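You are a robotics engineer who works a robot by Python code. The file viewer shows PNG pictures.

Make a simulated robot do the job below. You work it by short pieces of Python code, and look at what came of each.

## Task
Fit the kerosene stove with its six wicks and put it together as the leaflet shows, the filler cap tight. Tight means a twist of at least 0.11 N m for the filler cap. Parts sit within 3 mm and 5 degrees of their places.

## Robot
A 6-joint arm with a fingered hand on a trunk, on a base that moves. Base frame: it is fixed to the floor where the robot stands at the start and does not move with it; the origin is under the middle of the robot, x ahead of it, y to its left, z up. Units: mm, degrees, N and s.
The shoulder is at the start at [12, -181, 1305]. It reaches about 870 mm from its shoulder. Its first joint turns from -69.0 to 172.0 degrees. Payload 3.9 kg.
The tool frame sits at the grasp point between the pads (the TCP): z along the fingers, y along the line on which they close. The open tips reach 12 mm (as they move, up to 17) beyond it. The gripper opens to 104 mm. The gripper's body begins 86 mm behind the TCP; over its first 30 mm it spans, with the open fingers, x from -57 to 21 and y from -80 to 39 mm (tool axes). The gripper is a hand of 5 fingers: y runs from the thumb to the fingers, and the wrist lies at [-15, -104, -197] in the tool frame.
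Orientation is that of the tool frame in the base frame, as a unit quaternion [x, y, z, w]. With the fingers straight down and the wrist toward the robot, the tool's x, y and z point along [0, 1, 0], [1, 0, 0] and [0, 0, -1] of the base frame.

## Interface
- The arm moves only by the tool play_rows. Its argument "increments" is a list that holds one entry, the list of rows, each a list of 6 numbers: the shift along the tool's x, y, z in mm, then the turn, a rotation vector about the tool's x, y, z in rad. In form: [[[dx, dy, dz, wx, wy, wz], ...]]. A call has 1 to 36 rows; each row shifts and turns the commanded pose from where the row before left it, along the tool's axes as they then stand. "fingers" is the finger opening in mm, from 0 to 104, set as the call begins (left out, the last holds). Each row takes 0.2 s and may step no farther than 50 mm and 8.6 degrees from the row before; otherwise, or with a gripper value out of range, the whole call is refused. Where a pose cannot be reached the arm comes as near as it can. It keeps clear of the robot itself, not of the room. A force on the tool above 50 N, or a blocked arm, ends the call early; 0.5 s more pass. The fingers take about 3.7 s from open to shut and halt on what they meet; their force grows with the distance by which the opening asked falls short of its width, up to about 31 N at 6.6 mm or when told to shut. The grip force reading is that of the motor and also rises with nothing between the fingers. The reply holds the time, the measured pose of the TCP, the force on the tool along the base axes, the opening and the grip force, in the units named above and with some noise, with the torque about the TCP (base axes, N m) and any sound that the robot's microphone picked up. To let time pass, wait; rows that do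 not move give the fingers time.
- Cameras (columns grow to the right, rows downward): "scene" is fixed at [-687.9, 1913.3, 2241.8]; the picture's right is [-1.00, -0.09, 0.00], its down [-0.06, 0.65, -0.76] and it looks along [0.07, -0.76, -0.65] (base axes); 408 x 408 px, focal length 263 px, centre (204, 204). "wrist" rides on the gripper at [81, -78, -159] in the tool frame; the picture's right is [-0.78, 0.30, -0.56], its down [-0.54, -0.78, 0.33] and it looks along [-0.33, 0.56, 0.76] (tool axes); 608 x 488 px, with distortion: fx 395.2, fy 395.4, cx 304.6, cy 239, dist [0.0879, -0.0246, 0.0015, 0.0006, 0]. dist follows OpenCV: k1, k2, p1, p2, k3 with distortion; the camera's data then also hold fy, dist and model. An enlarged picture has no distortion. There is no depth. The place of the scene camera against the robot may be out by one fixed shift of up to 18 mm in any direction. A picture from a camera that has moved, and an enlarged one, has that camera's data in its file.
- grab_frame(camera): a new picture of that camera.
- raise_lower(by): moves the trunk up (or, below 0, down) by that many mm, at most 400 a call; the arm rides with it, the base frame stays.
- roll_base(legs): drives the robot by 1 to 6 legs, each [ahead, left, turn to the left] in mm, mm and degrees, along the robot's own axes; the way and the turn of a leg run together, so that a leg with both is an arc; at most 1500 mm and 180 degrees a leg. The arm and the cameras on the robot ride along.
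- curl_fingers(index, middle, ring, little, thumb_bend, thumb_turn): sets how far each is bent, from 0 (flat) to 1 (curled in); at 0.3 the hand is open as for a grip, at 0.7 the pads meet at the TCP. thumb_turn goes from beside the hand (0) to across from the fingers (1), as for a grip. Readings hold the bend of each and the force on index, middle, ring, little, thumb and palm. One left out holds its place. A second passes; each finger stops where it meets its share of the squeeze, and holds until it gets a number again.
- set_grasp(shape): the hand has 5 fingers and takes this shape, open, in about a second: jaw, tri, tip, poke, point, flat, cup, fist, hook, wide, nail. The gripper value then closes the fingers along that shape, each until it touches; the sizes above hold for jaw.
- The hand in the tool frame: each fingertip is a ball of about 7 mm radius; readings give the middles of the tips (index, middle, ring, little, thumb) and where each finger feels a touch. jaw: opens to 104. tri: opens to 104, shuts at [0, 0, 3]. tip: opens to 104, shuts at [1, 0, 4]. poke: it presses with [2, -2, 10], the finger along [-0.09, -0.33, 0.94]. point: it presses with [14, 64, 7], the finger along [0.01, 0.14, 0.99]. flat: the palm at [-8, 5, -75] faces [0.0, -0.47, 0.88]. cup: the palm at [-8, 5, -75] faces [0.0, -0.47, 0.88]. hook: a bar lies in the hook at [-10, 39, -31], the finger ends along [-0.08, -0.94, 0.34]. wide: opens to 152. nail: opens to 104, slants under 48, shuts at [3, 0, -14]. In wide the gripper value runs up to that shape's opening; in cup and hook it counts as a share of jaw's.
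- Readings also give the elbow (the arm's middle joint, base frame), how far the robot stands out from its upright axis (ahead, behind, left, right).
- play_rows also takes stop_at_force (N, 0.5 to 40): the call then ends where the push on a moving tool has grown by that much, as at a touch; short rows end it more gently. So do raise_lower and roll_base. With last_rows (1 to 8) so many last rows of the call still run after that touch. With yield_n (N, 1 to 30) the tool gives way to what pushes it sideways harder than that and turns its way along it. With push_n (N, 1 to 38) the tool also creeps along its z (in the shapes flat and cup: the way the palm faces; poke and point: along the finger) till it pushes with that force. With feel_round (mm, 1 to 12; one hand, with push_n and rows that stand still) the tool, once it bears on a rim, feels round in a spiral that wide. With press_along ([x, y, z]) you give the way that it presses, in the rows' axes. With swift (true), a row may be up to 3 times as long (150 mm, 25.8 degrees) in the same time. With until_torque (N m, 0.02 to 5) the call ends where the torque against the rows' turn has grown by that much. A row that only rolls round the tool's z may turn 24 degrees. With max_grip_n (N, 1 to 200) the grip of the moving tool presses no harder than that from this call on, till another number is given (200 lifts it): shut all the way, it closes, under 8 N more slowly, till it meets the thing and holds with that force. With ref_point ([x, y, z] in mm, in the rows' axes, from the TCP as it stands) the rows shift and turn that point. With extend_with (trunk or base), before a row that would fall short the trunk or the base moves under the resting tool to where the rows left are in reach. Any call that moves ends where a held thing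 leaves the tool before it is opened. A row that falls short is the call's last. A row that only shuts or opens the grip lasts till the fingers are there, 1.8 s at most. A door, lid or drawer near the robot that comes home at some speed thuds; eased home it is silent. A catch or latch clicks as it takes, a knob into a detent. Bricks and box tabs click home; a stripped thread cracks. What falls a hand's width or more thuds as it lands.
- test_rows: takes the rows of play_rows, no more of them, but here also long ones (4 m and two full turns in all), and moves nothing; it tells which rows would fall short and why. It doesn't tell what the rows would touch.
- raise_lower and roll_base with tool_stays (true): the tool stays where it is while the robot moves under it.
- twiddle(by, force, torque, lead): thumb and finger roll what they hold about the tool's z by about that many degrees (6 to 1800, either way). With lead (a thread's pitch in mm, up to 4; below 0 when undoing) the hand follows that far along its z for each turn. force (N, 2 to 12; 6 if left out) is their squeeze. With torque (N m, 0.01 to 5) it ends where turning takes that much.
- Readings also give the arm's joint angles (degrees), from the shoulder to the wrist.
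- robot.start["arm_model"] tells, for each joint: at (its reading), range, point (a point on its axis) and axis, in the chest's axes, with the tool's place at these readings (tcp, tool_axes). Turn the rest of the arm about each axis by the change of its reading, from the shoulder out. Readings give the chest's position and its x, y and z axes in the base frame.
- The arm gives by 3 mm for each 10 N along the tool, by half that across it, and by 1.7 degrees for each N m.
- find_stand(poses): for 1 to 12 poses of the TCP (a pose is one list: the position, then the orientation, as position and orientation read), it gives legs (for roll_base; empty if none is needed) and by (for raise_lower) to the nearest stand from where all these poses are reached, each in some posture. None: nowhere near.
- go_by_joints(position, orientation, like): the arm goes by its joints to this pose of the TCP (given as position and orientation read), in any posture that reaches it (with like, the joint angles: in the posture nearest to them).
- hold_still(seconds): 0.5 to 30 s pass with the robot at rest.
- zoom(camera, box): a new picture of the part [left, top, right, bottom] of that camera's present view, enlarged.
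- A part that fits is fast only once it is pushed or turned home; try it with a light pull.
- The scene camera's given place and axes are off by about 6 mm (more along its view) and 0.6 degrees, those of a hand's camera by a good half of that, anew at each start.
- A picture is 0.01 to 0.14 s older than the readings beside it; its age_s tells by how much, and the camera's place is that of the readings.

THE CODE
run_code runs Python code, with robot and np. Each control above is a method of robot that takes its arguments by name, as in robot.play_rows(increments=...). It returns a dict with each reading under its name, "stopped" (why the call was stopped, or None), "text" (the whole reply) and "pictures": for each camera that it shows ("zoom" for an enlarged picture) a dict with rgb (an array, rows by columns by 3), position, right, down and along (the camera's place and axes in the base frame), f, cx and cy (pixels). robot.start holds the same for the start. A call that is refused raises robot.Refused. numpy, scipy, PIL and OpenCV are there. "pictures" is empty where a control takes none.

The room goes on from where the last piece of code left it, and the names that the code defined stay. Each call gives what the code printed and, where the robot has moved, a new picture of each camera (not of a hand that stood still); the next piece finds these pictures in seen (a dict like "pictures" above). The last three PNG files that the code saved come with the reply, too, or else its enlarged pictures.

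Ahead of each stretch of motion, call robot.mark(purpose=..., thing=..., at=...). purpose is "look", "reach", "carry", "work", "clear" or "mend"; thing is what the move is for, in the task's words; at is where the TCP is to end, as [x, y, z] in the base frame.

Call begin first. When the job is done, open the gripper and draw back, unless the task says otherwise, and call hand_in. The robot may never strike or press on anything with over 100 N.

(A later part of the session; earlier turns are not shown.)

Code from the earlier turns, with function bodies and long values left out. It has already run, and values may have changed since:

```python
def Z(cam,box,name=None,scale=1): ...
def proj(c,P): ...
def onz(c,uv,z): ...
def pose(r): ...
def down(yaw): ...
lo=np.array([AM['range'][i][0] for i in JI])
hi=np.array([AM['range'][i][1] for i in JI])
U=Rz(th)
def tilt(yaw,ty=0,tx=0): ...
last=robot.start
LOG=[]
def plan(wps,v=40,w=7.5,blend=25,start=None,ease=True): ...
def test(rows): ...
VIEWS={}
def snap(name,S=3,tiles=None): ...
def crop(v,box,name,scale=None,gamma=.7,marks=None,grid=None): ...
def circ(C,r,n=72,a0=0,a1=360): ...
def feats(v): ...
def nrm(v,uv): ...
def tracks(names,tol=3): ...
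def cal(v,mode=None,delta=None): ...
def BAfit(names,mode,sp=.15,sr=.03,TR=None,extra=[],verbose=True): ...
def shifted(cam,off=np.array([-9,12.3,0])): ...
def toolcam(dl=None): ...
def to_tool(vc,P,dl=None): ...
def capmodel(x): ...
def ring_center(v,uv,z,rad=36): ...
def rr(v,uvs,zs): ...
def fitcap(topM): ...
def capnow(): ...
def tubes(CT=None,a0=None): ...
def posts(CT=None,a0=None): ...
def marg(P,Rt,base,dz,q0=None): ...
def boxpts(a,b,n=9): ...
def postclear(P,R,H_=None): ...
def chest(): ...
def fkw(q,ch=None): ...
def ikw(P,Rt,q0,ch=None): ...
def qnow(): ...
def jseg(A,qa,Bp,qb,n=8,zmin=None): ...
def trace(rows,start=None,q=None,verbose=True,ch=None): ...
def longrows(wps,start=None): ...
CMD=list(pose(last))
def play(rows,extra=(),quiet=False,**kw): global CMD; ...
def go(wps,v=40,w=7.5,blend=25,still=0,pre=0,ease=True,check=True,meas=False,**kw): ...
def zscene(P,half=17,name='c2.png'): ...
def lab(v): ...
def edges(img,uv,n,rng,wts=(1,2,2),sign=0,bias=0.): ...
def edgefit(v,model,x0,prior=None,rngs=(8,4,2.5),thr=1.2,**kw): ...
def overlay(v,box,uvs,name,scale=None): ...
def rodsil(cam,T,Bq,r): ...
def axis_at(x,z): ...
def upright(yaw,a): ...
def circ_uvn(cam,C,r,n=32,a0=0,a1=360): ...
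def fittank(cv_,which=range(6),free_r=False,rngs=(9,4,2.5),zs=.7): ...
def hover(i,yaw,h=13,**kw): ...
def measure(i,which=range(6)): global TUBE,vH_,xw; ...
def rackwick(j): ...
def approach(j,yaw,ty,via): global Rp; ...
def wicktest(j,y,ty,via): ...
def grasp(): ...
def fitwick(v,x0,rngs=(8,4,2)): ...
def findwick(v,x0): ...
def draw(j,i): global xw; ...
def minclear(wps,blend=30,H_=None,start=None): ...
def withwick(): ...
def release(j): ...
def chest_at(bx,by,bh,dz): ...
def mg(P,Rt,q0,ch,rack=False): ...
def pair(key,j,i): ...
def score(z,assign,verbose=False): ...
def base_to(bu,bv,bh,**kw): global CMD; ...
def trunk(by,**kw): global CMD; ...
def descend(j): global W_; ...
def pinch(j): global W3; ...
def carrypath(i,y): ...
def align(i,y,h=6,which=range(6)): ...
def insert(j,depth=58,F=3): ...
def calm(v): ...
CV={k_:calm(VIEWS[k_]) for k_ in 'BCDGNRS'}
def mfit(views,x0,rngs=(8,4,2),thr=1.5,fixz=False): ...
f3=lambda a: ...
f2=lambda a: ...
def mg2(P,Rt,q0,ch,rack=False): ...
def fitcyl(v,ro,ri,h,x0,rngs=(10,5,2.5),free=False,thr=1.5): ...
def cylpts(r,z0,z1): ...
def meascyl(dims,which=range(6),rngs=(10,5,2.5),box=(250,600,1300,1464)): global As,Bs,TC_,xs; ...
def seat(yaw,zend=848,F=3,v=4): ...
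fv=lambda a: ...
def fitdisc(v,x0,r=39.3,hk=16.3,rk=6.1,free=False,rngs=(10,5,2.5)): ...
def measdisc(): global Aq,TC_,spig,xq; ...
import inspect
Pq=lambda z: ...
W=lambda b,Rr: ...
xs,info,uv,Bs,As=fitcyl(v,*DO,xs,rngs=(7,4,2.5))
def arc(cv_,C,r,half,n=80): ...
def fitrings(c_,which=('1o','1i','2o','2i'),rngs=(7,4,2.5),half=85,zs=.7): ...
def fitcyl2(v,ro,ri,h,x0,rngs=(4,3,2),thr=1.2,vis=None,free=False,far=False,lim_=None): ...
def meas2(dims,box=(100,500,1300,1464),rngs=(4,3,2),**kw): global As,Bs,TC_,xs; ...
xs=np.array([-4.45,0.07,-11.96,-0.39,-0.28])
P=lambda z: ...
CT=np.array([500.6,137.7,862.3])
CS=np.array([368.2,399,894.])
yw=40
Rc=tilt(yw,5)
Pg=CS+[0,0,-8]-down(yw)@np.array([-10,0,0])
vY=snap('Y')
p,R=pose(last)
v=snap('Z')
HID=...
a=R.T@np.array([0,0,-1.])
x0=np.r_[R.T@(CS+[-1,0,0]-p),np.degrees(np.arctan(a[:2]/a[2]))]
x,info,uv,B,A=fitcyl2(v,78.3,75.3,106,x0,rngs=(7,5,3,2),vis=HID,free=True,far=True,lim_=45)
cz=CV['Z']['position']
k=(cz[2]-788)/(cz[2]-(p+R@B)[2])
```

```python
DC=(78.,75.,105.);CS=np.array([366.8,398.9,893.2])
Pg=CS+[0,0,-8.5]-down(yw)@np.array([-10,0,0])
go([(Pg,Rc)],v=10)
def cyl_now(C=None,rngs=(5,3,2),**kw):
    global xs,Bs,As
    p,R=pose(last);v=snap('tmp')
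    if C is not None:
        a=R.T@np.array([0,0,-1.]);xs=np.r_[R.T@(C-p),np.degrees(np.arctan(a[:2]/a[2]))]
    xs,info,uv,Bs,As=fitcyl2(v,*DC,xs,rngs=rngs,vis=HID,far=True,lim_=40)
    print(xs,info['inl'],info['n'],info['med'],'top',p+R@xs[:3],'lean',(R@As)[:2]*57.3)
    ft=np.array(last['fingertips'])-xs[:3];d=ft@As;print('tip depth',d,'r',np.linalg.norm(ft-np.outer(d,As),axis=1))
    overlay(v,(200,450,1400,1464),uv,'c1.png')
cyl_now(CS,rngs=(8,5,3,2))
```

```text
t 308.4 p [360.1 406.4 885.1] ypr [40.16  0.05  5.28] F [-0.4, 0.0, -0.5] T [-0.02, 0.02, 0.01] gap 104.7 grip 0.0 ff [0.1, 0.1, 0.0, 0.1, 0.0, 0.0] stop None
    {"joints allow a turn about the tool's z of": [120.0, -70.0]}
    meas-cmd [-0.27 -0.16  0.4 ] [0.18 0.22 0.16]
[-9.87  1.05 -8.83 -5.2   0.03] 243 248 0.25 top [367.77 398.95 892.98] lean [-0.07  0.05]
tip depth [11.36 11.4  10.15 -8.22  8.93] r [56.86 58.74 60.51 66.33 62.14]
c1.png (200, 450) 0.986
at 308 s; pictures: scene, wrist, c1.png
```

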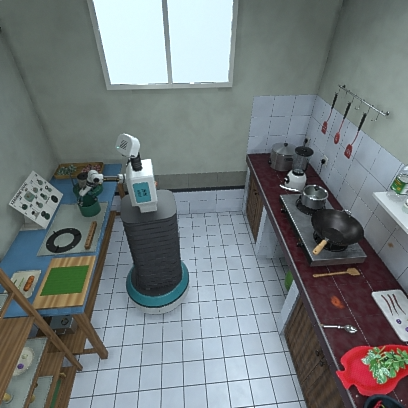

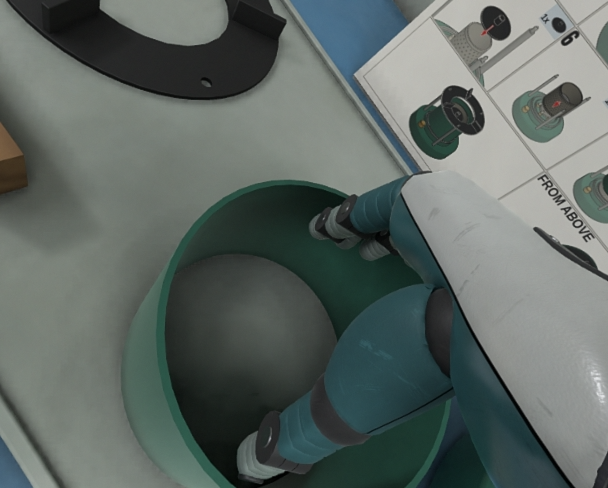

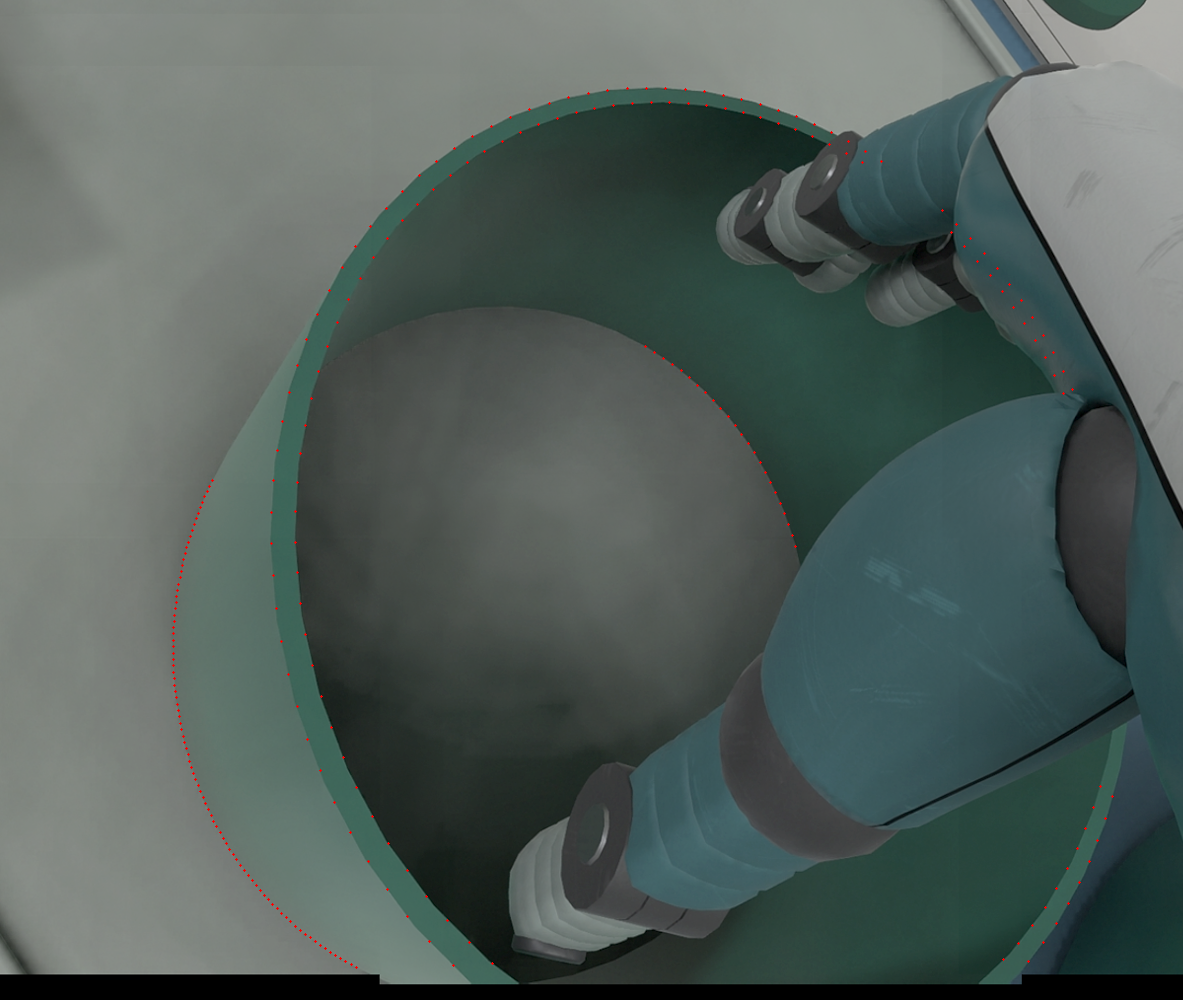

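```python
play([[0.]*6]*3,fingers=129,max_grip_n=200)
print(last['fingertips'],last['bend'])
cyl_now(rngs=(8,5,3,2))
```

```text
t 310.0 p [360.4 406.3 885.2] ypr [40.    0.01  5.18] F [-0.7, -0.8, -0.2] T [0.0, 0.03, 0.0] gap 125.5 grip 0.1 ff [0.0, 0.0, 0.8, 0.0, 0.0, 0.0] stop None
    {'mean force': [0.07, 0.1, -0.47], 'touch': [None, None, [-32.4, 78.4, -9.3], None, None], "joints allow a turn about the tool's z of": [120.0, -70.0]}
    meas-cmd [ 0.11 -0.21  0.38] [ 0.08  0.06 -0.05]
[[5.5, 60.4, -1.1], [-11.7, 64.8, -2.7], [-26.3, 70.8, -6.6], [-42.7, 67.5, -28.2], [0.7, -51.3, 2.2]] [0.32, 0.27, 0.22, 0.14, 0.33, 1.0]
[-9.53  3.53 -6.84 -6.46 -0.88] 60 81 0.56 top [369.6  400.82 891.15] lean [ 0.14 -1.54]
tip depth [  3.14   3.42   1.1  -18.47   8.66] r [59.02 61.36 69.32 72.86 55.83]
c1.png (200, 450) 0.986
at 310 s; pictures: scene, wrist, c1.png
```

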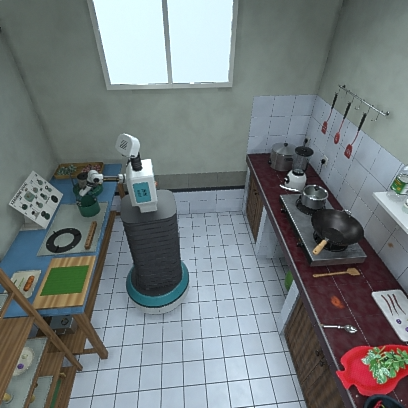

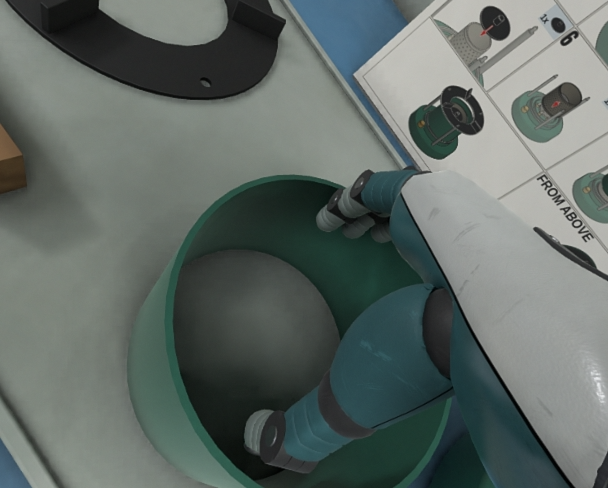

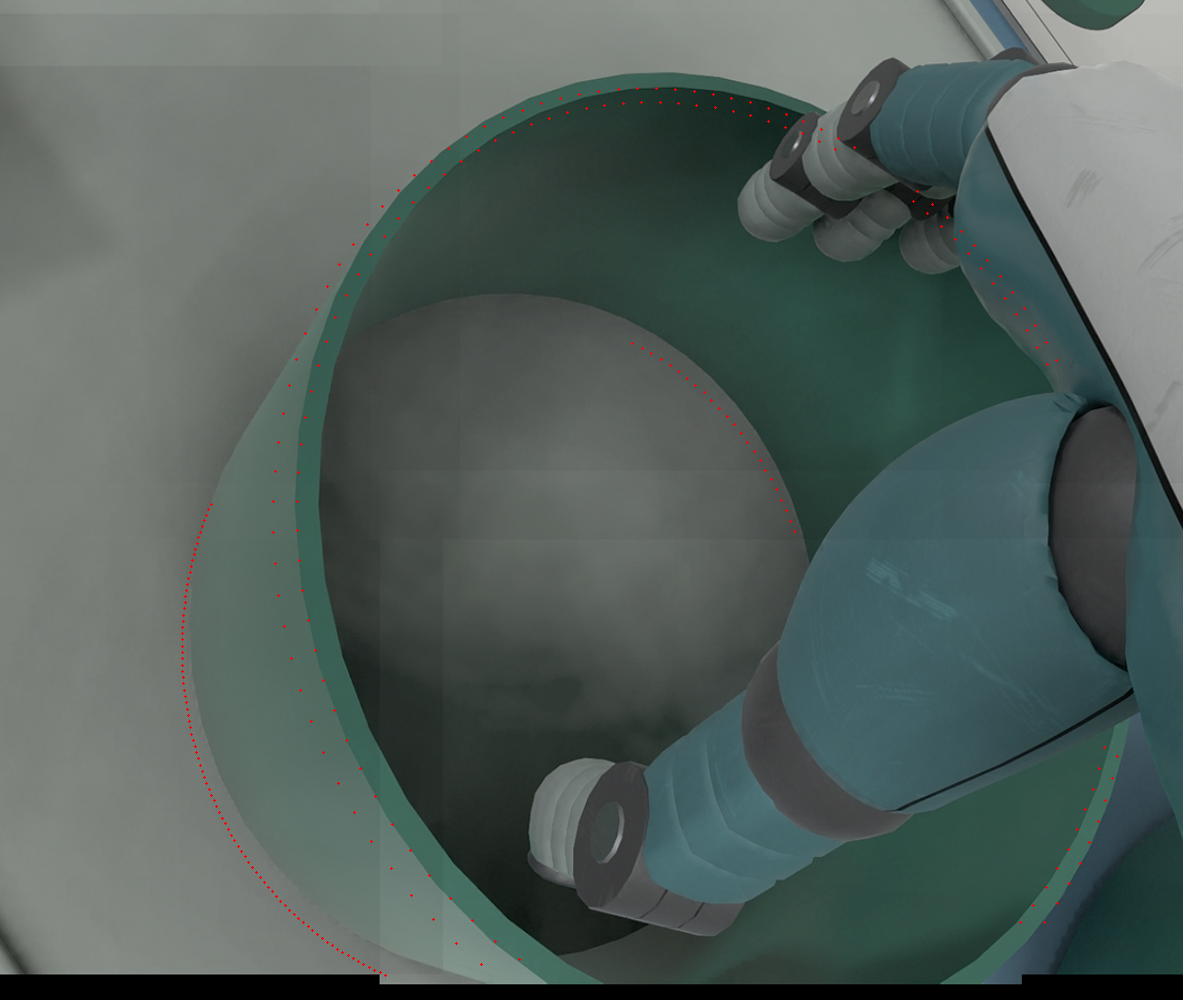

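```python
print(last['text'])
HID=np.array([(915,480),(915,720),(1130,800),(1130,890),(1030,960),(960,1110),(770,1200),(700,1240),(710,1400),(940,1420),(1215,1295),(1824,1295),(1824,480)],'f4')
cyl_now(CS+down(yw)@np.array([0,6,0]),rngs=(10,5,3,2))
r=robot.grab_frame(camera='wrist');print(r['text'])
```

```text
t: 310.0
position: [360.4, 406.3, 885.2]
orientation: [0.422, 0.905, 0.019, -0.041]
force: [-0.7, -0.8, -0.2]
mean force: [0.07, 0.1, -0.47]
torque: [0.0, 0.03, 0.0]
finger_gap: 125.5
grasp_force: 0.1
shape: wide
bend: [0.32, 0.27, 0.22, 0.14, 0.33, 1.0]
finger forces: [0.0, 0.0, 0.8, 0.0, 0.0, 0.0]
fingertips: [[5.5, 60.4, -1.1], [-11.7, 64.8, -2.7], [-26.3, 70.8, -6.6], [-42.7, 67.5, -28.2], [0.7, -51.3, 2.2]]
touch: [-, -, [-32.4, 78.4, -9.3], -, -]
joint angles: [2.1, 40.7, 0.0, 114.2, 51.4, -72.5, -3.9]
elbow: [10.6, 217.8, 1014.4]
joints allow a turn about the tool's z of: [120.0, -70.0]
trunk travel left (down, up): [-368.0, 90.0]
robot x, y, heading: [-159.6, 578.3, 17.8]
stands out: [532.0, 284.0, 284.0, 475.0]
chest position: [-180.4, 570.1, 1264.1]
chest axes: [[0.9513, 0.3075, -0.0228], [-0.3075, 0.9515, 0.0033], [0.0227, 0.0039, 0.9997]]
[-10.72   5.88  -8.74  -5.17   0.  ] 225 225 0.24 top [372.28 401.3  892.94] lean [-0.02  0.  ]
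tip depth [  6.15   6.11   3.54 -16.49   9.87] r [57.06 58.92 66.71 70.19 58.5 ]
c1.png (200, 450) 0.986
taken
at 310 s; pictures: c1.png
```

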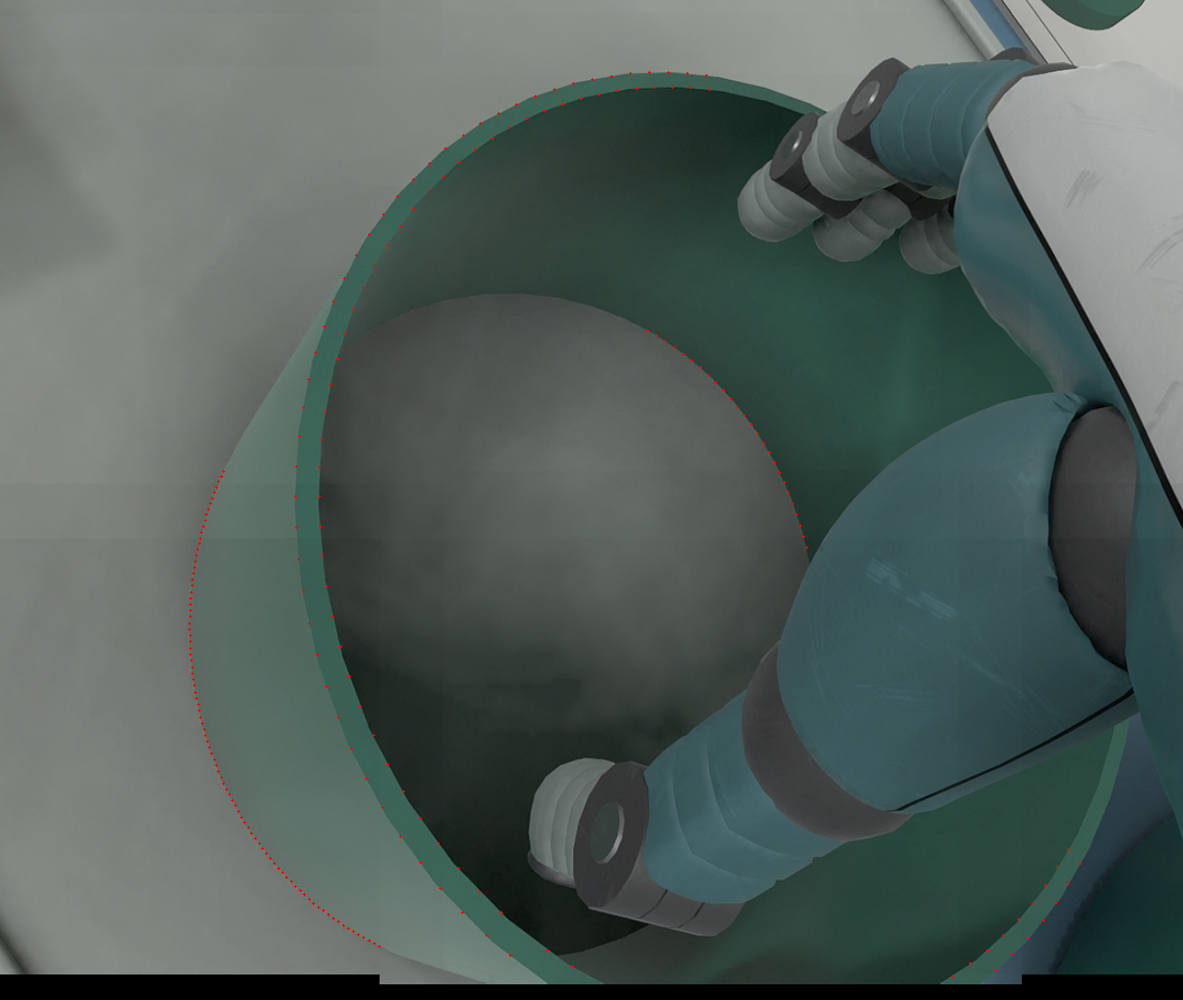

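```python
CS=np.array([372.0,401.3,893.0])
def rimpose(C,yaw,side,tl,d=7):
    "side +1: thumb inside (far rim); -1: fingers inside"
    Rr=tilt(yaw,0,side*tl);u=np.array([np.cos(np.radians(yaw)),np.sin(np.radians(yaw)),0])
    return np.array(C)+side*76.5*u+[0,0,-d]-Rr@np.array([0,0,3.5]),Rr
print('hand top leans to',-tilt(0,0,8)[:,2])
for side in (1,-1):
    for yaw in (-60,-45,-30,-15,0,20,40,60,80):
        o=[]
        for C in (CS,np.r_[420,330,1102],np.r_[CT[:2],1102],np.r_[CT[:2],954.5]):
            P_,R_=rimpose(C,yaw,side,8);q,e,sv=ikw(P_,R_,qnow());o.append((round(float(e),1),round(float(sv),2),int(q[2])))
        print(side,yaw,o)
```

```text
hand top leans to [ 0.14 -0.    0.99]
1 -60 [(0.0, 1.62, 92), (32.7, 1.34, 85), (4.0, 0.08, 11), (13.2, 0.07, 21)]
1 -45 [(0.0, 1.64, 92), (6.2, 1.31, 86), (10.0, 0.14, 17), (17.9, 0.19, 4)]
1 -30 [(0.0, 1.65, 92), (0.0, 1.3, 86), (13.5, 0.17, 17), (19.7, 0.09, 2)]
1 -15 [(0.0, 1.66, 93), (0.0, 1.3, 86), (16.1, 0.23, 8), (21.9, 0.07, 26)]
1 0 [(0.0, 1.66, 93), (0.0, 1.29, 87), (19.2, 0.16, 6), (26.7, 0.16, 24)]
1 20 [(0.0, 1.65, 94), (0.0, 1.28, 87), (20.9, 0.1, 5), (29.9, 0.19, 24)]
1 40 [(0.0, 1.62, 95), (0.0, 1.27, 88), (21.0, 0.06, 4), (31.6, 0.21, 24)]
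1 60 [(0.0, 1.59, 96), (6.4, 1.26, 89), (22.6, 0.09, 6), (31.6, 0.12, 28)]
1 80 [(0.0, 1.54, 96), (39.3, 1.3, 90), (22.9, 0.2, 13), (25.6, 0.05, 6)]
-1 -60 [(0.0, 1.86, 97), (17.0, 1.84, 103), (0.0, 1.29, 90), (0.1, 1.48, 85)]
-1 -45 [(0.0, 1.62, 108), (16.5, 1.45, 116), (0.0, 0.79, 103), (0.0, 1.16, 97)]
-1 -30 [(0.0, 1.45, 118), (32.6, 0.99, 127), (21.3, 0.1, 112), (0.0, 0.63, 103)]
-1 -15 [(0.0, 1.29, 126), (0.1, 0.39, 142), (54.9, 0.44, 108), (41.8, 0.1, 103)]
-1 0 [(0.1, 1.0, 131), (43.6, 0.06, 140), (84.4, 0.43, 102), (59.7, 0.03, 94)]
-1 20 [(0.0, 0.48, 129), (73.7, 0.25, 130), (64.6, 0.13, 87), (9.2, 0.0, 73)]
-1 40 [(11.4, 0.03, 118), (74.4, 0.06, 115), (0.0, 0.36, 62), (0.1, 0.5, 55)]
-1 60 [(0.1, 0.29, 110), (24.2, 0.26, 96), (47.6, 0.11, 30), (61.9, 0.21, 26)]
-1 80 [(0.0, 0.95, 93), (0.1, 0.76, 80), (95.9, 0.07, 31), (81.2, 0.27, 21)]
at 310 s; pictures: none, as the robot has not moved
```

```python
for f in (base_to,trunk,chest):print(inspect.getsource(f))
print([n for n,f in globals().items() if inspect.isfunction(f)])
seenb=[]
for r in LOG:
    b=r.get('robot x, y, heading')
    if b is not None and (not seenb or np.abs(np.array(b)-seenb[-1]).max()>5): seenb.append(np.array(b));print(r['t'],b)
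zscene(np.array([150,450,600]),700)
```

```text
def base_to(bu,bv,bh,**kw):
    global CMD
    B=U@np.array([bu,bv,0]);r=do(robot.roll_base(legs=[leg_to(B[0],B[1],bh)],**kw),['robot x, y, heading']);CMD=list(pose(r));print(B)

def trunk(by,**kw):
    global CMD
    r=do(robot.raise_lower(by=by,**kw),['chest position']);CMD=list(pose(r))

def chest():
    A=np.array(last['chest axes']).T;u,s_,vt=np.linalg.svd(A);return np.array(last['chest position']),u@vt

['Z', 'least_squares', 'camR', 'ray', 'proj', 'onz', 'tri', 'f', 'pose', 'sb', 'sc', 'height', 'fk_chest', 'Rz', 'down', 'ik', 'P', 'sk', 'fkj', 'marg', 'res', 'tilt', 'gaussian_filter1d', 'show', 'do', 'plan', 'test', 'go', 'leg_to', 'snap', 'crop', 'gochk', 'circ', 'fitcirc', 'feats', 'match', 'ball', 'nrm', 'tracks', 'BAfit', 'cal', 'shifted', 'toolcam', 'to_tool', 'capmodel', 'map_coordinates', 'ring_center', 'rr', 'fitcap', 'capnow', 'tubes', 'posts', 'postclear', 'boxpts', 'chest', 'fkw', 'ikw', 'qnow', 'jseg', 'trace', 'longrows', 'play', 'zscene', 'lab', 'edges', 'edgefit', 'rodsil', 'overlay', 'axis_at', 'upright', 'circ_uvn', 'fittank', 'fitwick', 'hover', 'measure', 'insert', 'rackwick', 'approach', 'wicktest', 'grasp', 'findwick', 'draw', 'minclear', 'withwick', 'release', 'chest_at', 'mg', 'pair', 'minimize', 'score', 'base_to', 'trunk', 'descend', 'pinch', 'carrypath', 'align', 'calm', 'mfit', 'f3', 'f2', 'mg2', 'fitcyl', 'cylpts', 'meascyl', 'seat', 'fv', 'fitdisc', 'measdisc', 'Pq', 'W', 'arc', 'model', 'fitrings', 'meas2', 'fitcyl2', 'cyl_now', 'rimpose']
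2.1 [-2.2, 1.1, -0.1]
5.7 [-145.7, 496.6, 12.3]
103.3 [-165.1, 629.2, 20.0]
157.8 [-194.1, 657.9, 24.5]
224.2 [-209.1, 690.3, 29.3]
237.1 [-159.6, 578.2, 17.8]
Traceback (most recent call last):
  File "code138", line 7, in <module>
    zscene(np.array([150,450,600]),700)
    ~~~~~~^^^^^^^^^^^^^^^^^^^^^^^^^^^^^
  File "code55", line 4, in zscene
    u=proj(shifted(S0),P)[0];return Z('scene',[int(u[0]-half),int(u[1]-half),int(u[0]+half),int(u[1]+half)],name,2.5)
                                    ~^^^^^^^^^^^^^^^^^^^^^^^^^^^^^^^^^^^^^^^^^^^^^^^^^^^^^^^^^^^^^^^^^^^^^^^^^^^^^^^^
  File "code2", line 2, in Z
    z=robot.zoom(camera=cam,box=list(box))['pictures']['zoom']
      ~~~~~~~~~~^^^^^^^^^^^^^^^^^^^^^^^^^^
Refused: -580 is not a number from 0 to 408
at 310 s; pictures: none, as the robot has not moved
```

```python
print(U);
z=Z('scene',[40,130,220,330],'c2.png',2.5)
print(z.keys() if isinstance(z,dict) else z)
crop(VIEWS['B'],(0,0,1824,1464),'c1.png',.65)
```

```text
[[ 0.99 -0.17  0.  ]
 [ 0.17  0.99  0.  ]
 [ 0.    0.    1.  ]]
dict_keys(['position', 'right', 'down', 'along', 'f', 'cx', 'cy', 'age_s', 'rgb'])
c1.png origin (0, 0) scale 0.65
at 310 s; pictures: c2.png, c1.png
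```

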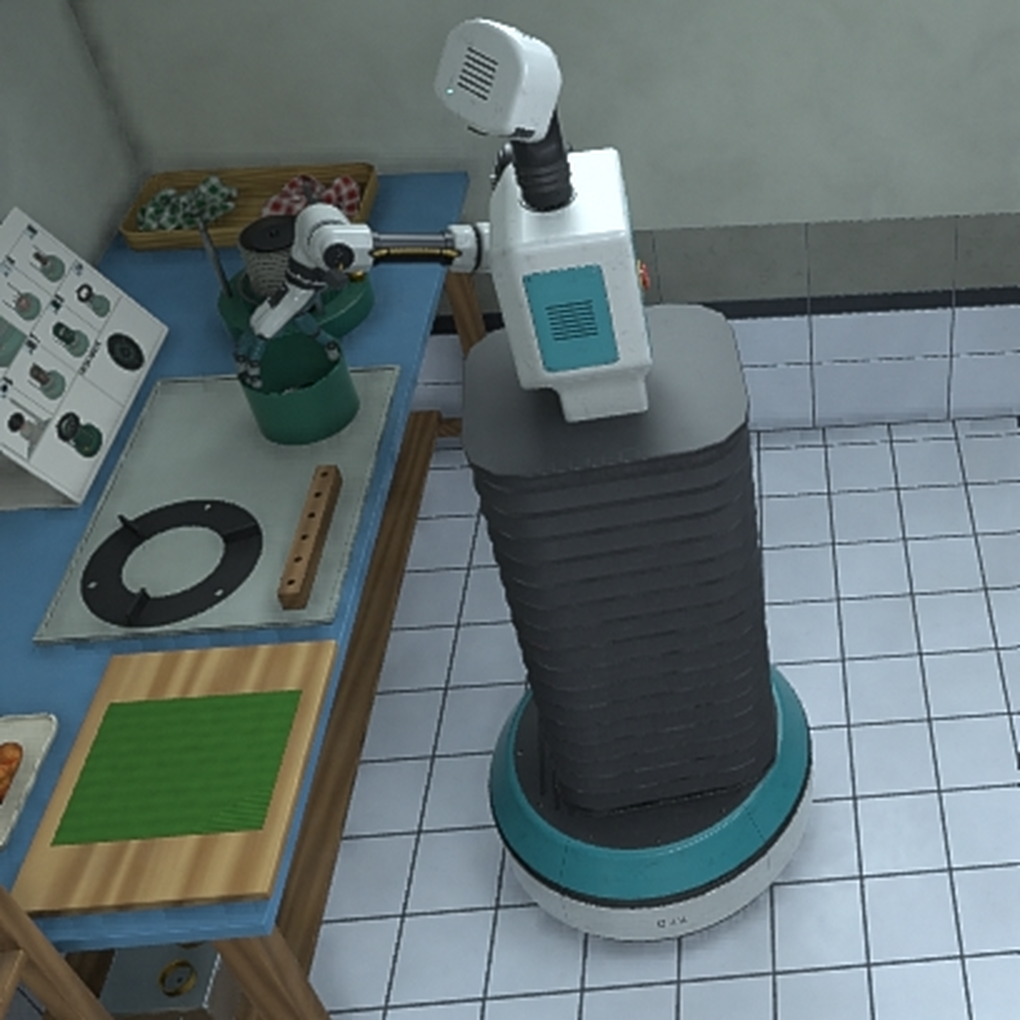

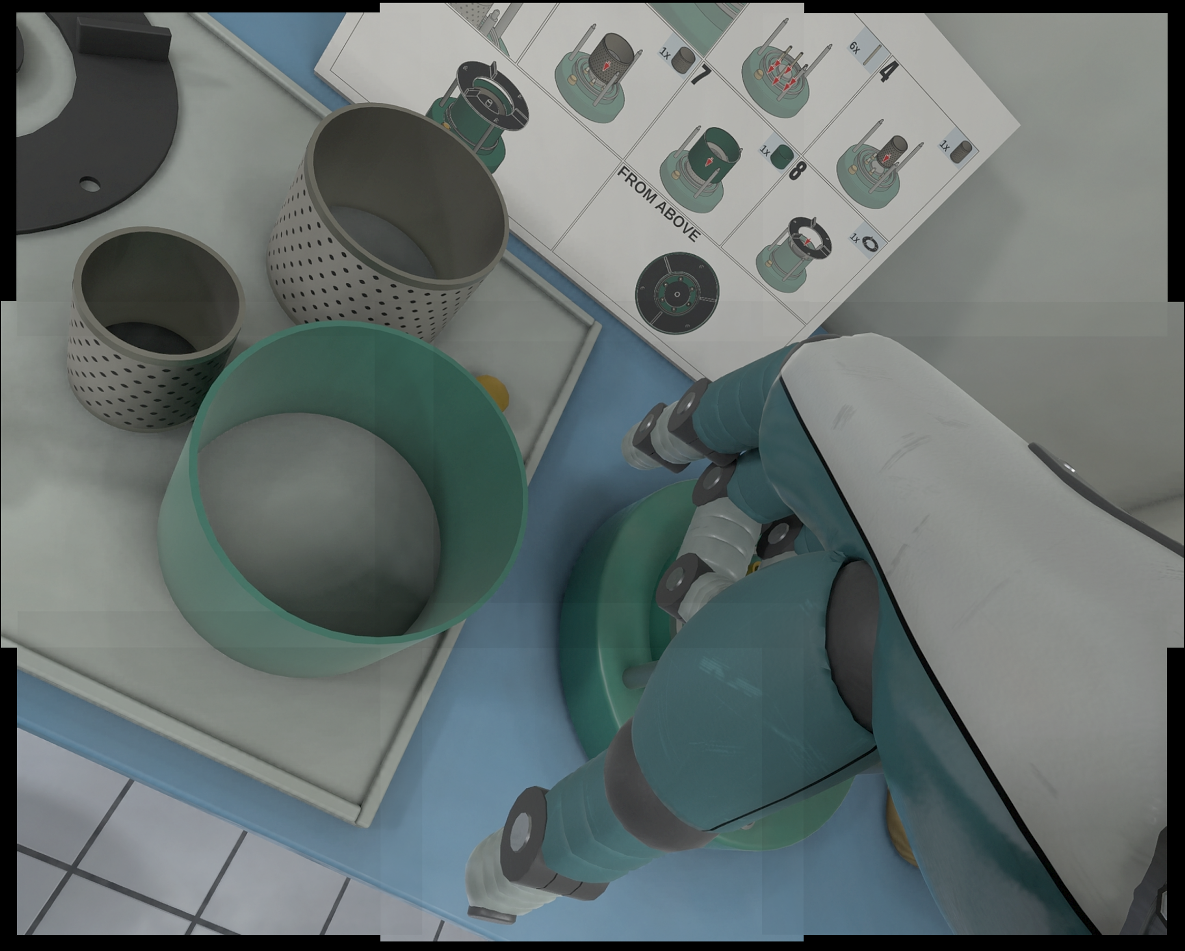

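```python
for uv_ in ((20,720),(250,828),(480,935)):print(U.T@onz(CV['B'],np.array(uv_)/.65,783))
for uv_ in ((467,176),(275,905)):print(U.T@onz(shifted(z),np.array(uv_)/2.5,785))
q0=np.array([20,40,80,45,-70,-10.])
def sc_stand(bu,bv,bh,dz,verbose=False):
    B=U@np.array([bu,bv,0]);ch=chest_at(B[0],B[1],bh,dz);o=[]
    for C,yaw in ((CS,15),(np.r_[420,330,1102],0),(np.r_[CT[:2],1102],-30),(np.r_[CT[:2],954.5],-30)):
        o.append(mg2(*rimpose(C,yaw,1,10),q0,ch))
    o.append(mg2([500,687,803],down(61),np.array([40,0,60,0,-70,-30.]),ch))
    o.append(mg2([427,110,985],down(-70),q0,ch));o.append(mg2([427,110,1020],down(-70),q0,ch))
    if verbose:print(np.round(o,1))
    return min(o)
res_=[(round(sc_stand(bu,bv,bh,dz),1),bu,bv,bh,dz) for bu in (-60,-40) for bv in (450,500,550,600) for bh in (5,18,30) for dz in (-40,)]
res_.sort(reverse=True)
for r_ in res_[:10]:print(r_,end=' ');sc_stand(*r_[1:],True)
sc_stand(-60,600,17.8,-40,True)
```

```text
[288.89 392.21 783.  ]
[289.49 280.38 783.  ]
[290.63 144.03 783.  ]
[ 293.93 -376.47  785.  ]
[ 269.97 1187.3   785.  ]
(np.float64(-4.2), -40, 550, 18, -40) [21.8 -4.2 21.  20.4 12.2  6.7  2.5]
(np.float64(-6.6), -60, 500, 18, -40) [23.5  0.  20.3 24.3 -6.6  1.9 -6.2]
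(np.float64(-8.6), -60, 600, 18, -40) [25.2  4.9 -7.4 -8.6  9.2 14.1 10.1]
(np.float64(-8.9), -40, 500, 18, -40) [21.6 -7.2 15.7 32.2  1.3  0.1 -8.9]
(np.float64(-9.5), -40, 550, 5, -40) [14.6  5.4 -3.7 -5.6 -9.5 11.9  7.9]
(np.float64(-11.2), -40, 600, 5, -40) [ 22.    7.3 -10.3 -11.2  -6.3  16.7  12.8]
(np.float64(-11.2), -60, 450, 18, -40) [ 15.8  -3.7  14.3  30.4 -11.2  -5.5 -11.2]
(np.float64(-11.6), -40, 600, 18, -40) [ 23.8   2.6 -11.6  -4.2  16.9  14.4  10.4]
(np.float64(-13.1), -60, 550, 5, -40) [ 15.    9.1  -7.9  -9.7 -13.1  14.5  10.7]
(np.float64(-14.5), -60, 450, 30, -40) [ 20.6 -10.7  11.3  27.9   5.   -7.9 -14.5]
[25.2  4.9 -7.6 -8.7  8.5 14.1 10. ]
at 310 s; pictures: none, as the robot has not moved
```

```python
print(lo,hi,qnow())
def pathm(wps,start,ch,qi,verbose=False):
    q=ikw(*start,qi,ch)[0];o=trace(plan(wps,start=start,v=45,ease=False),start=start,q=q,ch=ch,verbose=verbose)
    return round(min((-3-a[3]/4) if a[3]>1 else min((a[2]-lo).min(),(hi-a[2]).min(),a[2][2]-25,(a[4]-.35)*50) for a in o),1)
def ev(bu,bv,bh,dz,y0=25,y1=-25,verbose=False):
    B=U@np.array([bu,bv,0]);ch=chest_at(B[0],B[1],bh,dz)
    w=[rimpose(C,yaw,1,10) for C,yaw in ((CS,y0),(CS+[15,0,60],y0),(np.r_[465,345,1102],(y0+y1)/2+10),(np.r_[CT[:2],1102],y1),(np.r_[CT[:2],954.5],y1))]
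    a=pathm(w[1:],w[0],ch,qnow(),verbose)
    w=[(np.array([500,687,803.]),down(61)),(np.array([500,660,900.]),down(55)),(np.array([470,400,1030.]),down(-10)),(np.array([427,110,1030.]),down(-70)),(np.array([427,110,985.]),down(-70))]
    b=pathm(w[1:],w[0],ch,np.array([40,0,60,0,-70,-30.]),verbose)
    return a,b
for bu,bv,bh,dz in [(-40,550,18,-40),(-40,560,18,-40),(-45,545,18,-40),(-40,550,14,-40),(-40,570,22,-40),(-50,530,18,-40),(-40,550,18,-10)]:print(bu,bv,bh,dz,ev(bu,bv,bh,dz))
ev(-40,555,18,-40,verbose=True)
```

```text
[ -66.  -23.    2. -164. -115. -172.] [170. 147. 144. 164. 115. 172.] [  2.1  40.7 114.2  51.4 -72.5  -3.9]
-40 550 18 -40 (np.float64(6.1), np.float64(1.0))
-40 560 18 -40 (np.float64(6.4), np.float64(2.4))
-45 545 18 -40 (np.float64(6.6), np.float64(0.6))
-40 550 14 -40 (np.float64(7.7), np.float64(1.5))
-40 570 22 -40 (np.float64(6.1), np.float64(-7.6))
-50 530 18 -40 (np.float64(7.0), np.float64(-4.2))
-40 550 18 -10 (np.float64(9.9), np.float64(4.9))
[453. 434. 931.] [25. 10. -0.] [  29.   11.  100.   14. -100.   -4.] 0.0 1.56 171
[468. 424. 969.] [23. 10. -0.] [  34.   13.   98.   15. -103.   -2.] 0.0 1.52 167
[ 488.  406. 1004.] [20. 10.  0.] [  39.   15.   95.   17. -106.    0.] 0.0 1.52 165
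[ 507.  389. 1039.] [16. 10.  0.] [  45.   18.   91.   17. -108.    2.] 0.0 1.52 173
[ 527.  371. 1073.] [13. 10. -0.] [  52.   19.   85.   16. -109.    3.] 0.0 1.51 183
[ 542.  346. 1097.] [ 8. 10. -0.] [  56.   21.   80.   15. -109.    3.] 0.0 1.45 177
[ 547.  304. 1098.] [ 2. 10. -0.] [  56.   26.   78.   16. -107.    6.] 0.0 1.37 151
[ 552.  261. 1098.] [-4. 10.  0.] [  57.   30.   74.   17. -105.    9.] 0.0 1.27 125
[ 557.  217. 1098.] [-9. 10.  0.] [  58.   34.   70.   17. -102.   11.] 0.0 1.16 105
[ 562.  174. 1098.] [-15.  10.   0.] [ 60.  37.  63.  16. -99.  12.] 0.1 1.04 101
[ 567.  131. 1098.] [-21.  10.   0.] [ 65.  39.  54.  13. -94.  12.] 0.0 0.87 110
[ 570.  106. 1081.] [-25.  10.   0.] [ 66.  40.  47.  12. -89.  13.] 0.1 0.75 106
[ 570.  105. 1038.] [-25.  10.   0.] [ 60.  40.  48.  14. -85.  15.] 0.1 0.76 74
[570. 105. 994.] [-25.  10.   0.] [ 56.  39.  47.  16. -80.  16.] 0.1 0.76 55
[570. 105. 951.] [-25.  10.   0.] [ 53.  38.  43.  16. -75.  16.] 0.1 0.7 43
[500. 675. 846.] [58.  0.  0.] [ 45. -11.  56.  14. -68. -37.] 0.1 1.34 324
[500. 662. 888.] [56.  0.  0.] [ 44. -10.  65.  12. -76. -32.] 0.1 1.61 323
[497. 638. 911.] [49.  0.  0.] [ 41. -10.  74.   9. -80. -26.] 0.0 1.84 311
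[494. 608. 926.] [42.  0.  0.] [ 38.  -9.  81.   6. -83. -20.] 0.0 1.92 296
[491. 578. 941.] [34.  0.  0.] [ 36.  -7.  87.   3. -86. -14.] 0.0 1.87 285
[487. 548. 956.] [27.  0.  0.] [ 35.  -5.  92.   0. -89.  -7.] 0.0 1.81 276
[484. 518. 971.] [20.  0.  0.] [ 34.  -3.  96.  -2. -92.  -1.] 0.0 1.74 256
[480. 488. 986.] [12.  0.  0.] [ 34.  -1. 100.  -4. -95.   4.] 0.0 1.67 226
[ 477.  458. 1001.] [5. 0. 0.] [ 33.   2. 103.  -6. -98.  10.] 0.0 1.59 199
[ 473.  429. 1016.] [-3.  0.  0.] [  34.    5.  105.   -8. -102.   16.] 0.0 1.52 175
[ 470.  398. 1028.] [-10.   0.   0.] [  34.    8.  106.   -8. -105.   21.] 0.0 1.45 153
[ 464.  362. 1030.] [-18.   0.   0.] [  32.   13.  108.   -8. -107.   28.] 0.0 1.37 125
[ 459.  326. 1030.] [-25.   0.   0.] [  31.   19.  109.   -6. -109.   35.] 0.0 1.28 97
[ 454.  290. 1030.] [-33.   0.   0.] [  29.   24.  109.   -4. -110.   42.] 0.0 1.18 78
[ 448.  254. 1030.] [-40.   0.   0.] [  27.   30.  109.   -1. -112.   50.] 0.0 1.07 58
[ 443.  218. 1030.] [-48.   0.   0.] [  25.   36.  108.    3. -113.   58.] 0.0 0.96 42
[ 438.  182. 1030.] [-55.   0.   0.] [  22.   42.  106.    8. -113.   66.] 0.0 0.84 39
[ 432.  146. 1030.] [-63.   0.   0.] [  20.   48.  104.   12. -113.   74.] 0.0 0.74 46
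[ 428.  114. 1024.] [-70.   0.   0.] [  18.   52.  101.   15. -113.   81.] 0.0 0.68 63
[427. 110. 985.] [-70.   0.   0.] [  14.   51.   99.   14. -108.   83.] 0.1 0.76 48
at 310 s; pictures: none, as the robot has not moved
```

```python
y0=25
Pg,Rg=rimpose(CS,y0,1,6,d=8)
robot.mark(purpose='mend',thing='green casing',at=[float(a) for a in Pg])
go([(CMD[0]+[0,0,40],None)],v=15,pre=1,fingers=36)
print(last['fingertips'],last['bend'])
base_to(-42,555,17.5)
print(last['fingertips'],last['bend'])
```

```text
t 313.4 p [360.6 407.2 926.1] ypr [40.15  0.01  5.18] F [0.2, 0.0, 0.2] T [0.01, 0.02, 0.0] gap 35.9 grip 0.0 ff [0.0, 0.0, 0.0, 0.0, 0.0, 0.0] stop None
    {"joints allow a turn about the tool's z of": [100.0, -70.0]}
    meas-cmd [0.31 0.69 1.28] [0.08 0.05 0.11]
[[5.5, 25.0, 4.1], [-11.2, 24.6, 3.6], [-27.7, 26.3, -0.6], [-42.9, 27.6, -10.8], [-0.3, -25.0, 3.0]] [0.56, 0.56, 0.56, 0.56, 0.56, 1.0]
t 315.0 p [385.2 365.4 925.5] ypr [39.64 -0.03  5.33] F [0.4, -1.1, 0.2] T [-0.03, 0.02, 0.0] gap 35.9 grip 0.0 ff [0.0, 0.0, 0.1, 0.0, 0.0, 0.1] stop None
    robot x, y, heading [-134.5, 541.5, 17.9]
[-133.97  540.22    0.  ]
[[5.5, 25.0, 4.1], [-11.2, 24.6, 3.6], [-27.7, 26.3, -0.6], [-42.9, 27.6, -10.8], [-0.3, -25.0, 3.0]] [0.56, 0.56, 0.56, 0.56, 0.56, 1.0]
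at 315 s; pictures: scene, wrist
```

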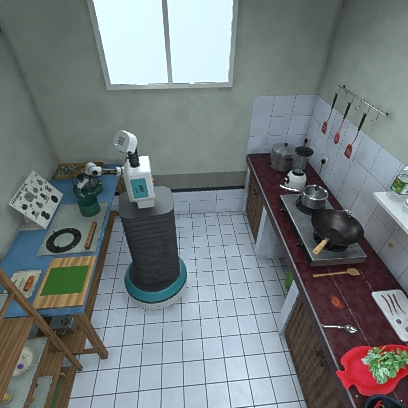

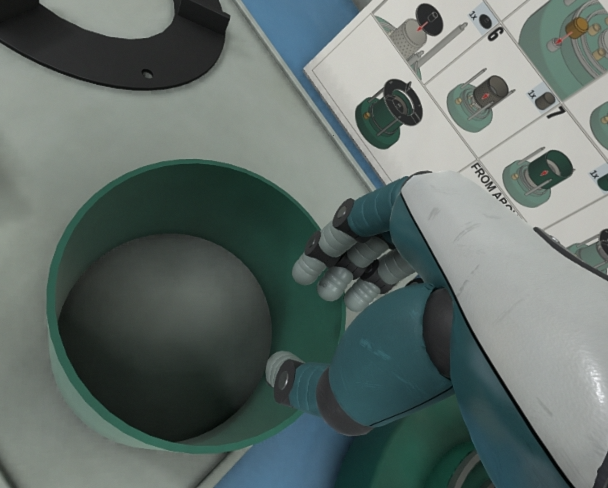

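```python
HID=np.array([(860,800),(1000,570),(1250,490),(1824,490),(1824,1330),(1000,1330),(800,1230),(780,1040),(950,1000)],'f4')
cyl_now(CS,rngs=(14,7,3,2));p,R=pose(last);CS2=p+R@xs[:3];print(CS2-CS)
```

```text
[33.74 13.09 32.13 -5.34 -1.59] 175 194 0.28 top [371.96 401.93 896.65] lean [-1.2 -1. ]
tip depth [-25.6  -24.53 -27.22 -35.99 -24.77] r [32.71 48.62 65.42 81.43 53.34]
c1.png (200, 450) 0.986
[-0.04  0.63  3.65]
at 315 s; pictures: c1.png
```

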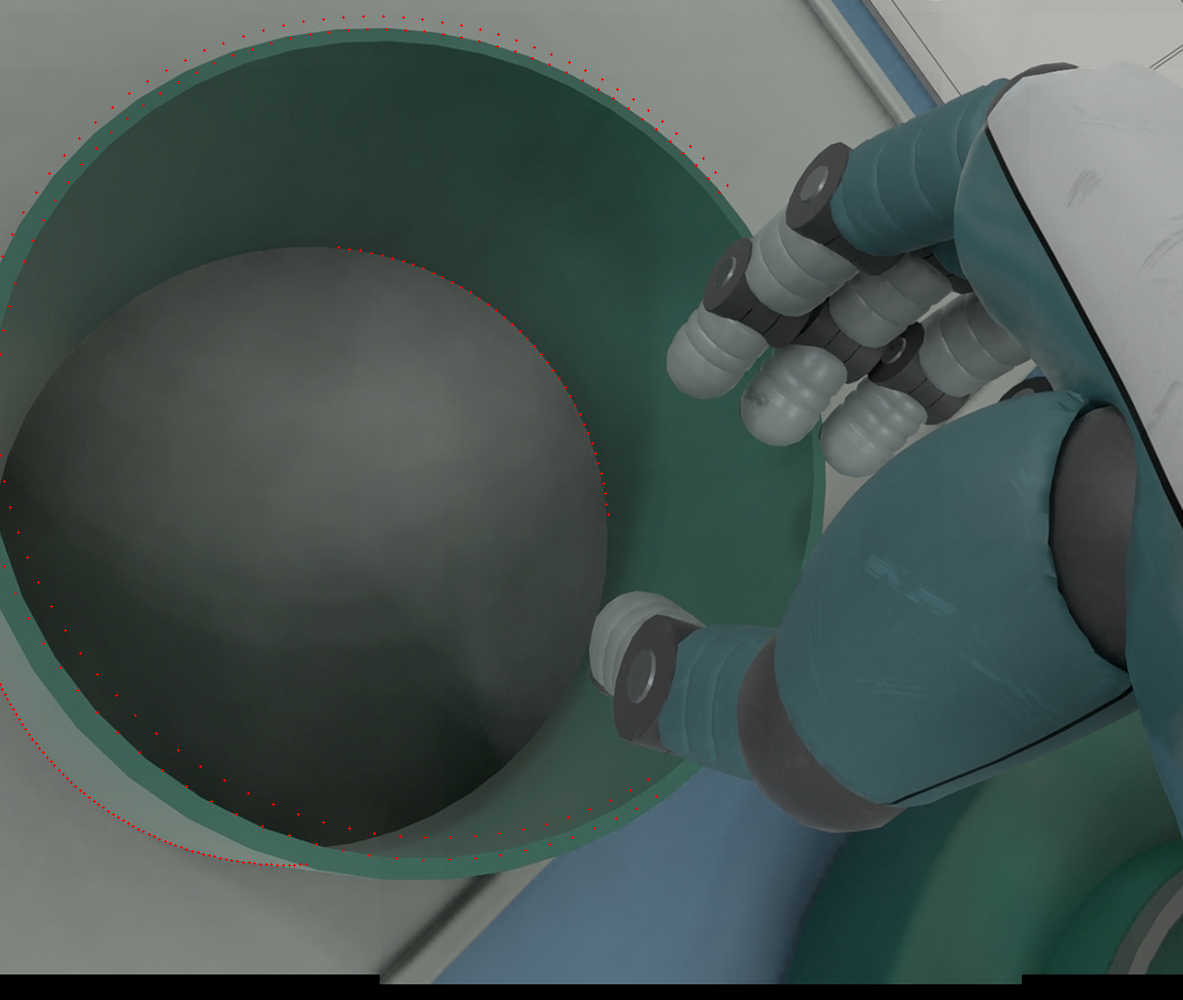

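```python
_lab0=lab if '_lab0' not in globals() else _lab0
_LC={}
def lab(v):
    k=id(v['rgb'])
    if k not in _LC or _LC[k][0] is not v['rgb']:
        if len(_LC)>4:_LC.clear()
        _LC[k]=(v['rgb'],_lab0(v))
    return _LC[k][1]
def cyl_now(C=None,rngs=(6,4,2.5,2),offs=None,new=True,box=(0,400,1300,1464)):
    global xs,Bs,As
    p,R=pose(last);v=snap('tmp') if new else VIEWS['tmp']
    if C is not None:
        a=R.T@np.array([0,0,-1.]);xs=np.r_[R.T@(C-p),np.degrees(np.arctan(a[:2]/a[2]))]
    if offs is None: offs=[np.r_[a,b,0,0,0] for a in (-2.5,0,2.5) for b in (-2.5,0,2.5)]
    xs,info,uv,Bs,As=max((fitcyl2(v,*DC,xs+o,rngs=rngs,vis=HID,far=True,lim_=30) for o in offs),key=lambda r:r[1]['inl'])
    print(xs,info['inl'],info['n'],len(uv),info['med'],'top',p+R@xs[:3],'lean',(R@As)[:2]*57.3)
    ft=np.array(last['fingertips'])-xs[:3];d=ft@As;print('tip depth',d,'r',np.linalg.norm(ft-np.outer(d,As),axis=1))
    overlay(v,box,uv,'c1.png');return uv
cyl_now(CS,new=False);CS2=p+R@xs[:3];print(CS2-CS)
VIEWS['AA']=VIEWS['tmp'];CV['AA']=cal(VIEWS['AA'])
```

```text
[33.18 10.27 34.49 -5.26  0.04] 303 303 303 0.22 top [370.   399.87 894.25] lean [0.  0.1]
tip depth [-27.72 -26.69 -29.35 -38.12 -28.32] r [33.75 49.17 65.83 81.78 50.55]
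c1.png (0, 400) 0.923
[-2.   -1.43  1.25]
at 315 s; pictures: c1.png
```

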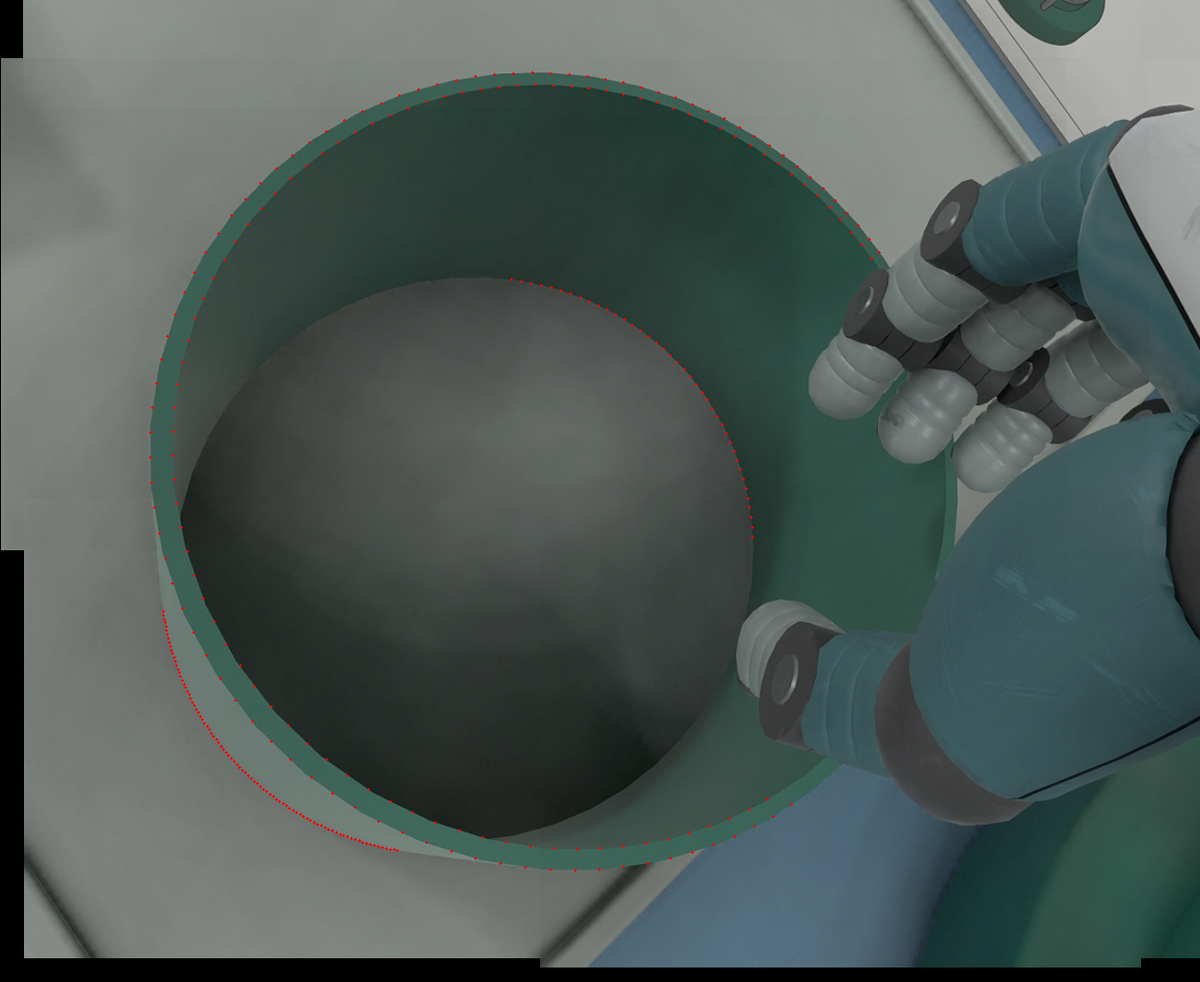

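```python
CS=np.r_[CS2[:2],893.8]
Pg,Rg=rimpose(CS,y0,1,6,d=7.8);Pg=Pg+Rg@np.array([2.5,0,0])
robot.mark(purpose='reach',thing='green casing',at=[float(a) for a in Pg])
go([(Pg+[0,0,32],Rg),(Pg,Rg)],v=22,w=6,blend=14,fingers=26)
HID=np.array([(860,800),(1000,570),(1250,490),(1824,490),(1824,1330),(1000,1330),(800,1230),(780,1000),(860,950)],'f4')
uv=cyl_now(CS)
```

```text
t 317.6 p [439.9 434.6 891.1] ypr [25.11  6.2   0.13] F [0.4, -0.3, 0.0] T [0.02, 0.04, 0.0] gap 25.4 grip 0.1 ff [0.1, 0.1, 0.0, 0.0, 0.0, 0.0] stop None
    {"joints allow a turn about the tool's z of": [110.0, -80.0]}
    meas-cmd [ 1.3  -0.02  1.62] [0.04 0.23 0.09]
[ -3.22 -77.38   5.63   0.02   6.05] 170 170 170 0.18 top [371.05 398.8  893.84] lean [-0.2   0.08]
tip depth [ 8.11  9.23  5.28 -6.76  3.92] r [ 97.16  97.24 100.47 109.33  56.44]
c1.png (0, 400) 0.923
at 318 s; pictures: scene, wrist, c1.png
```

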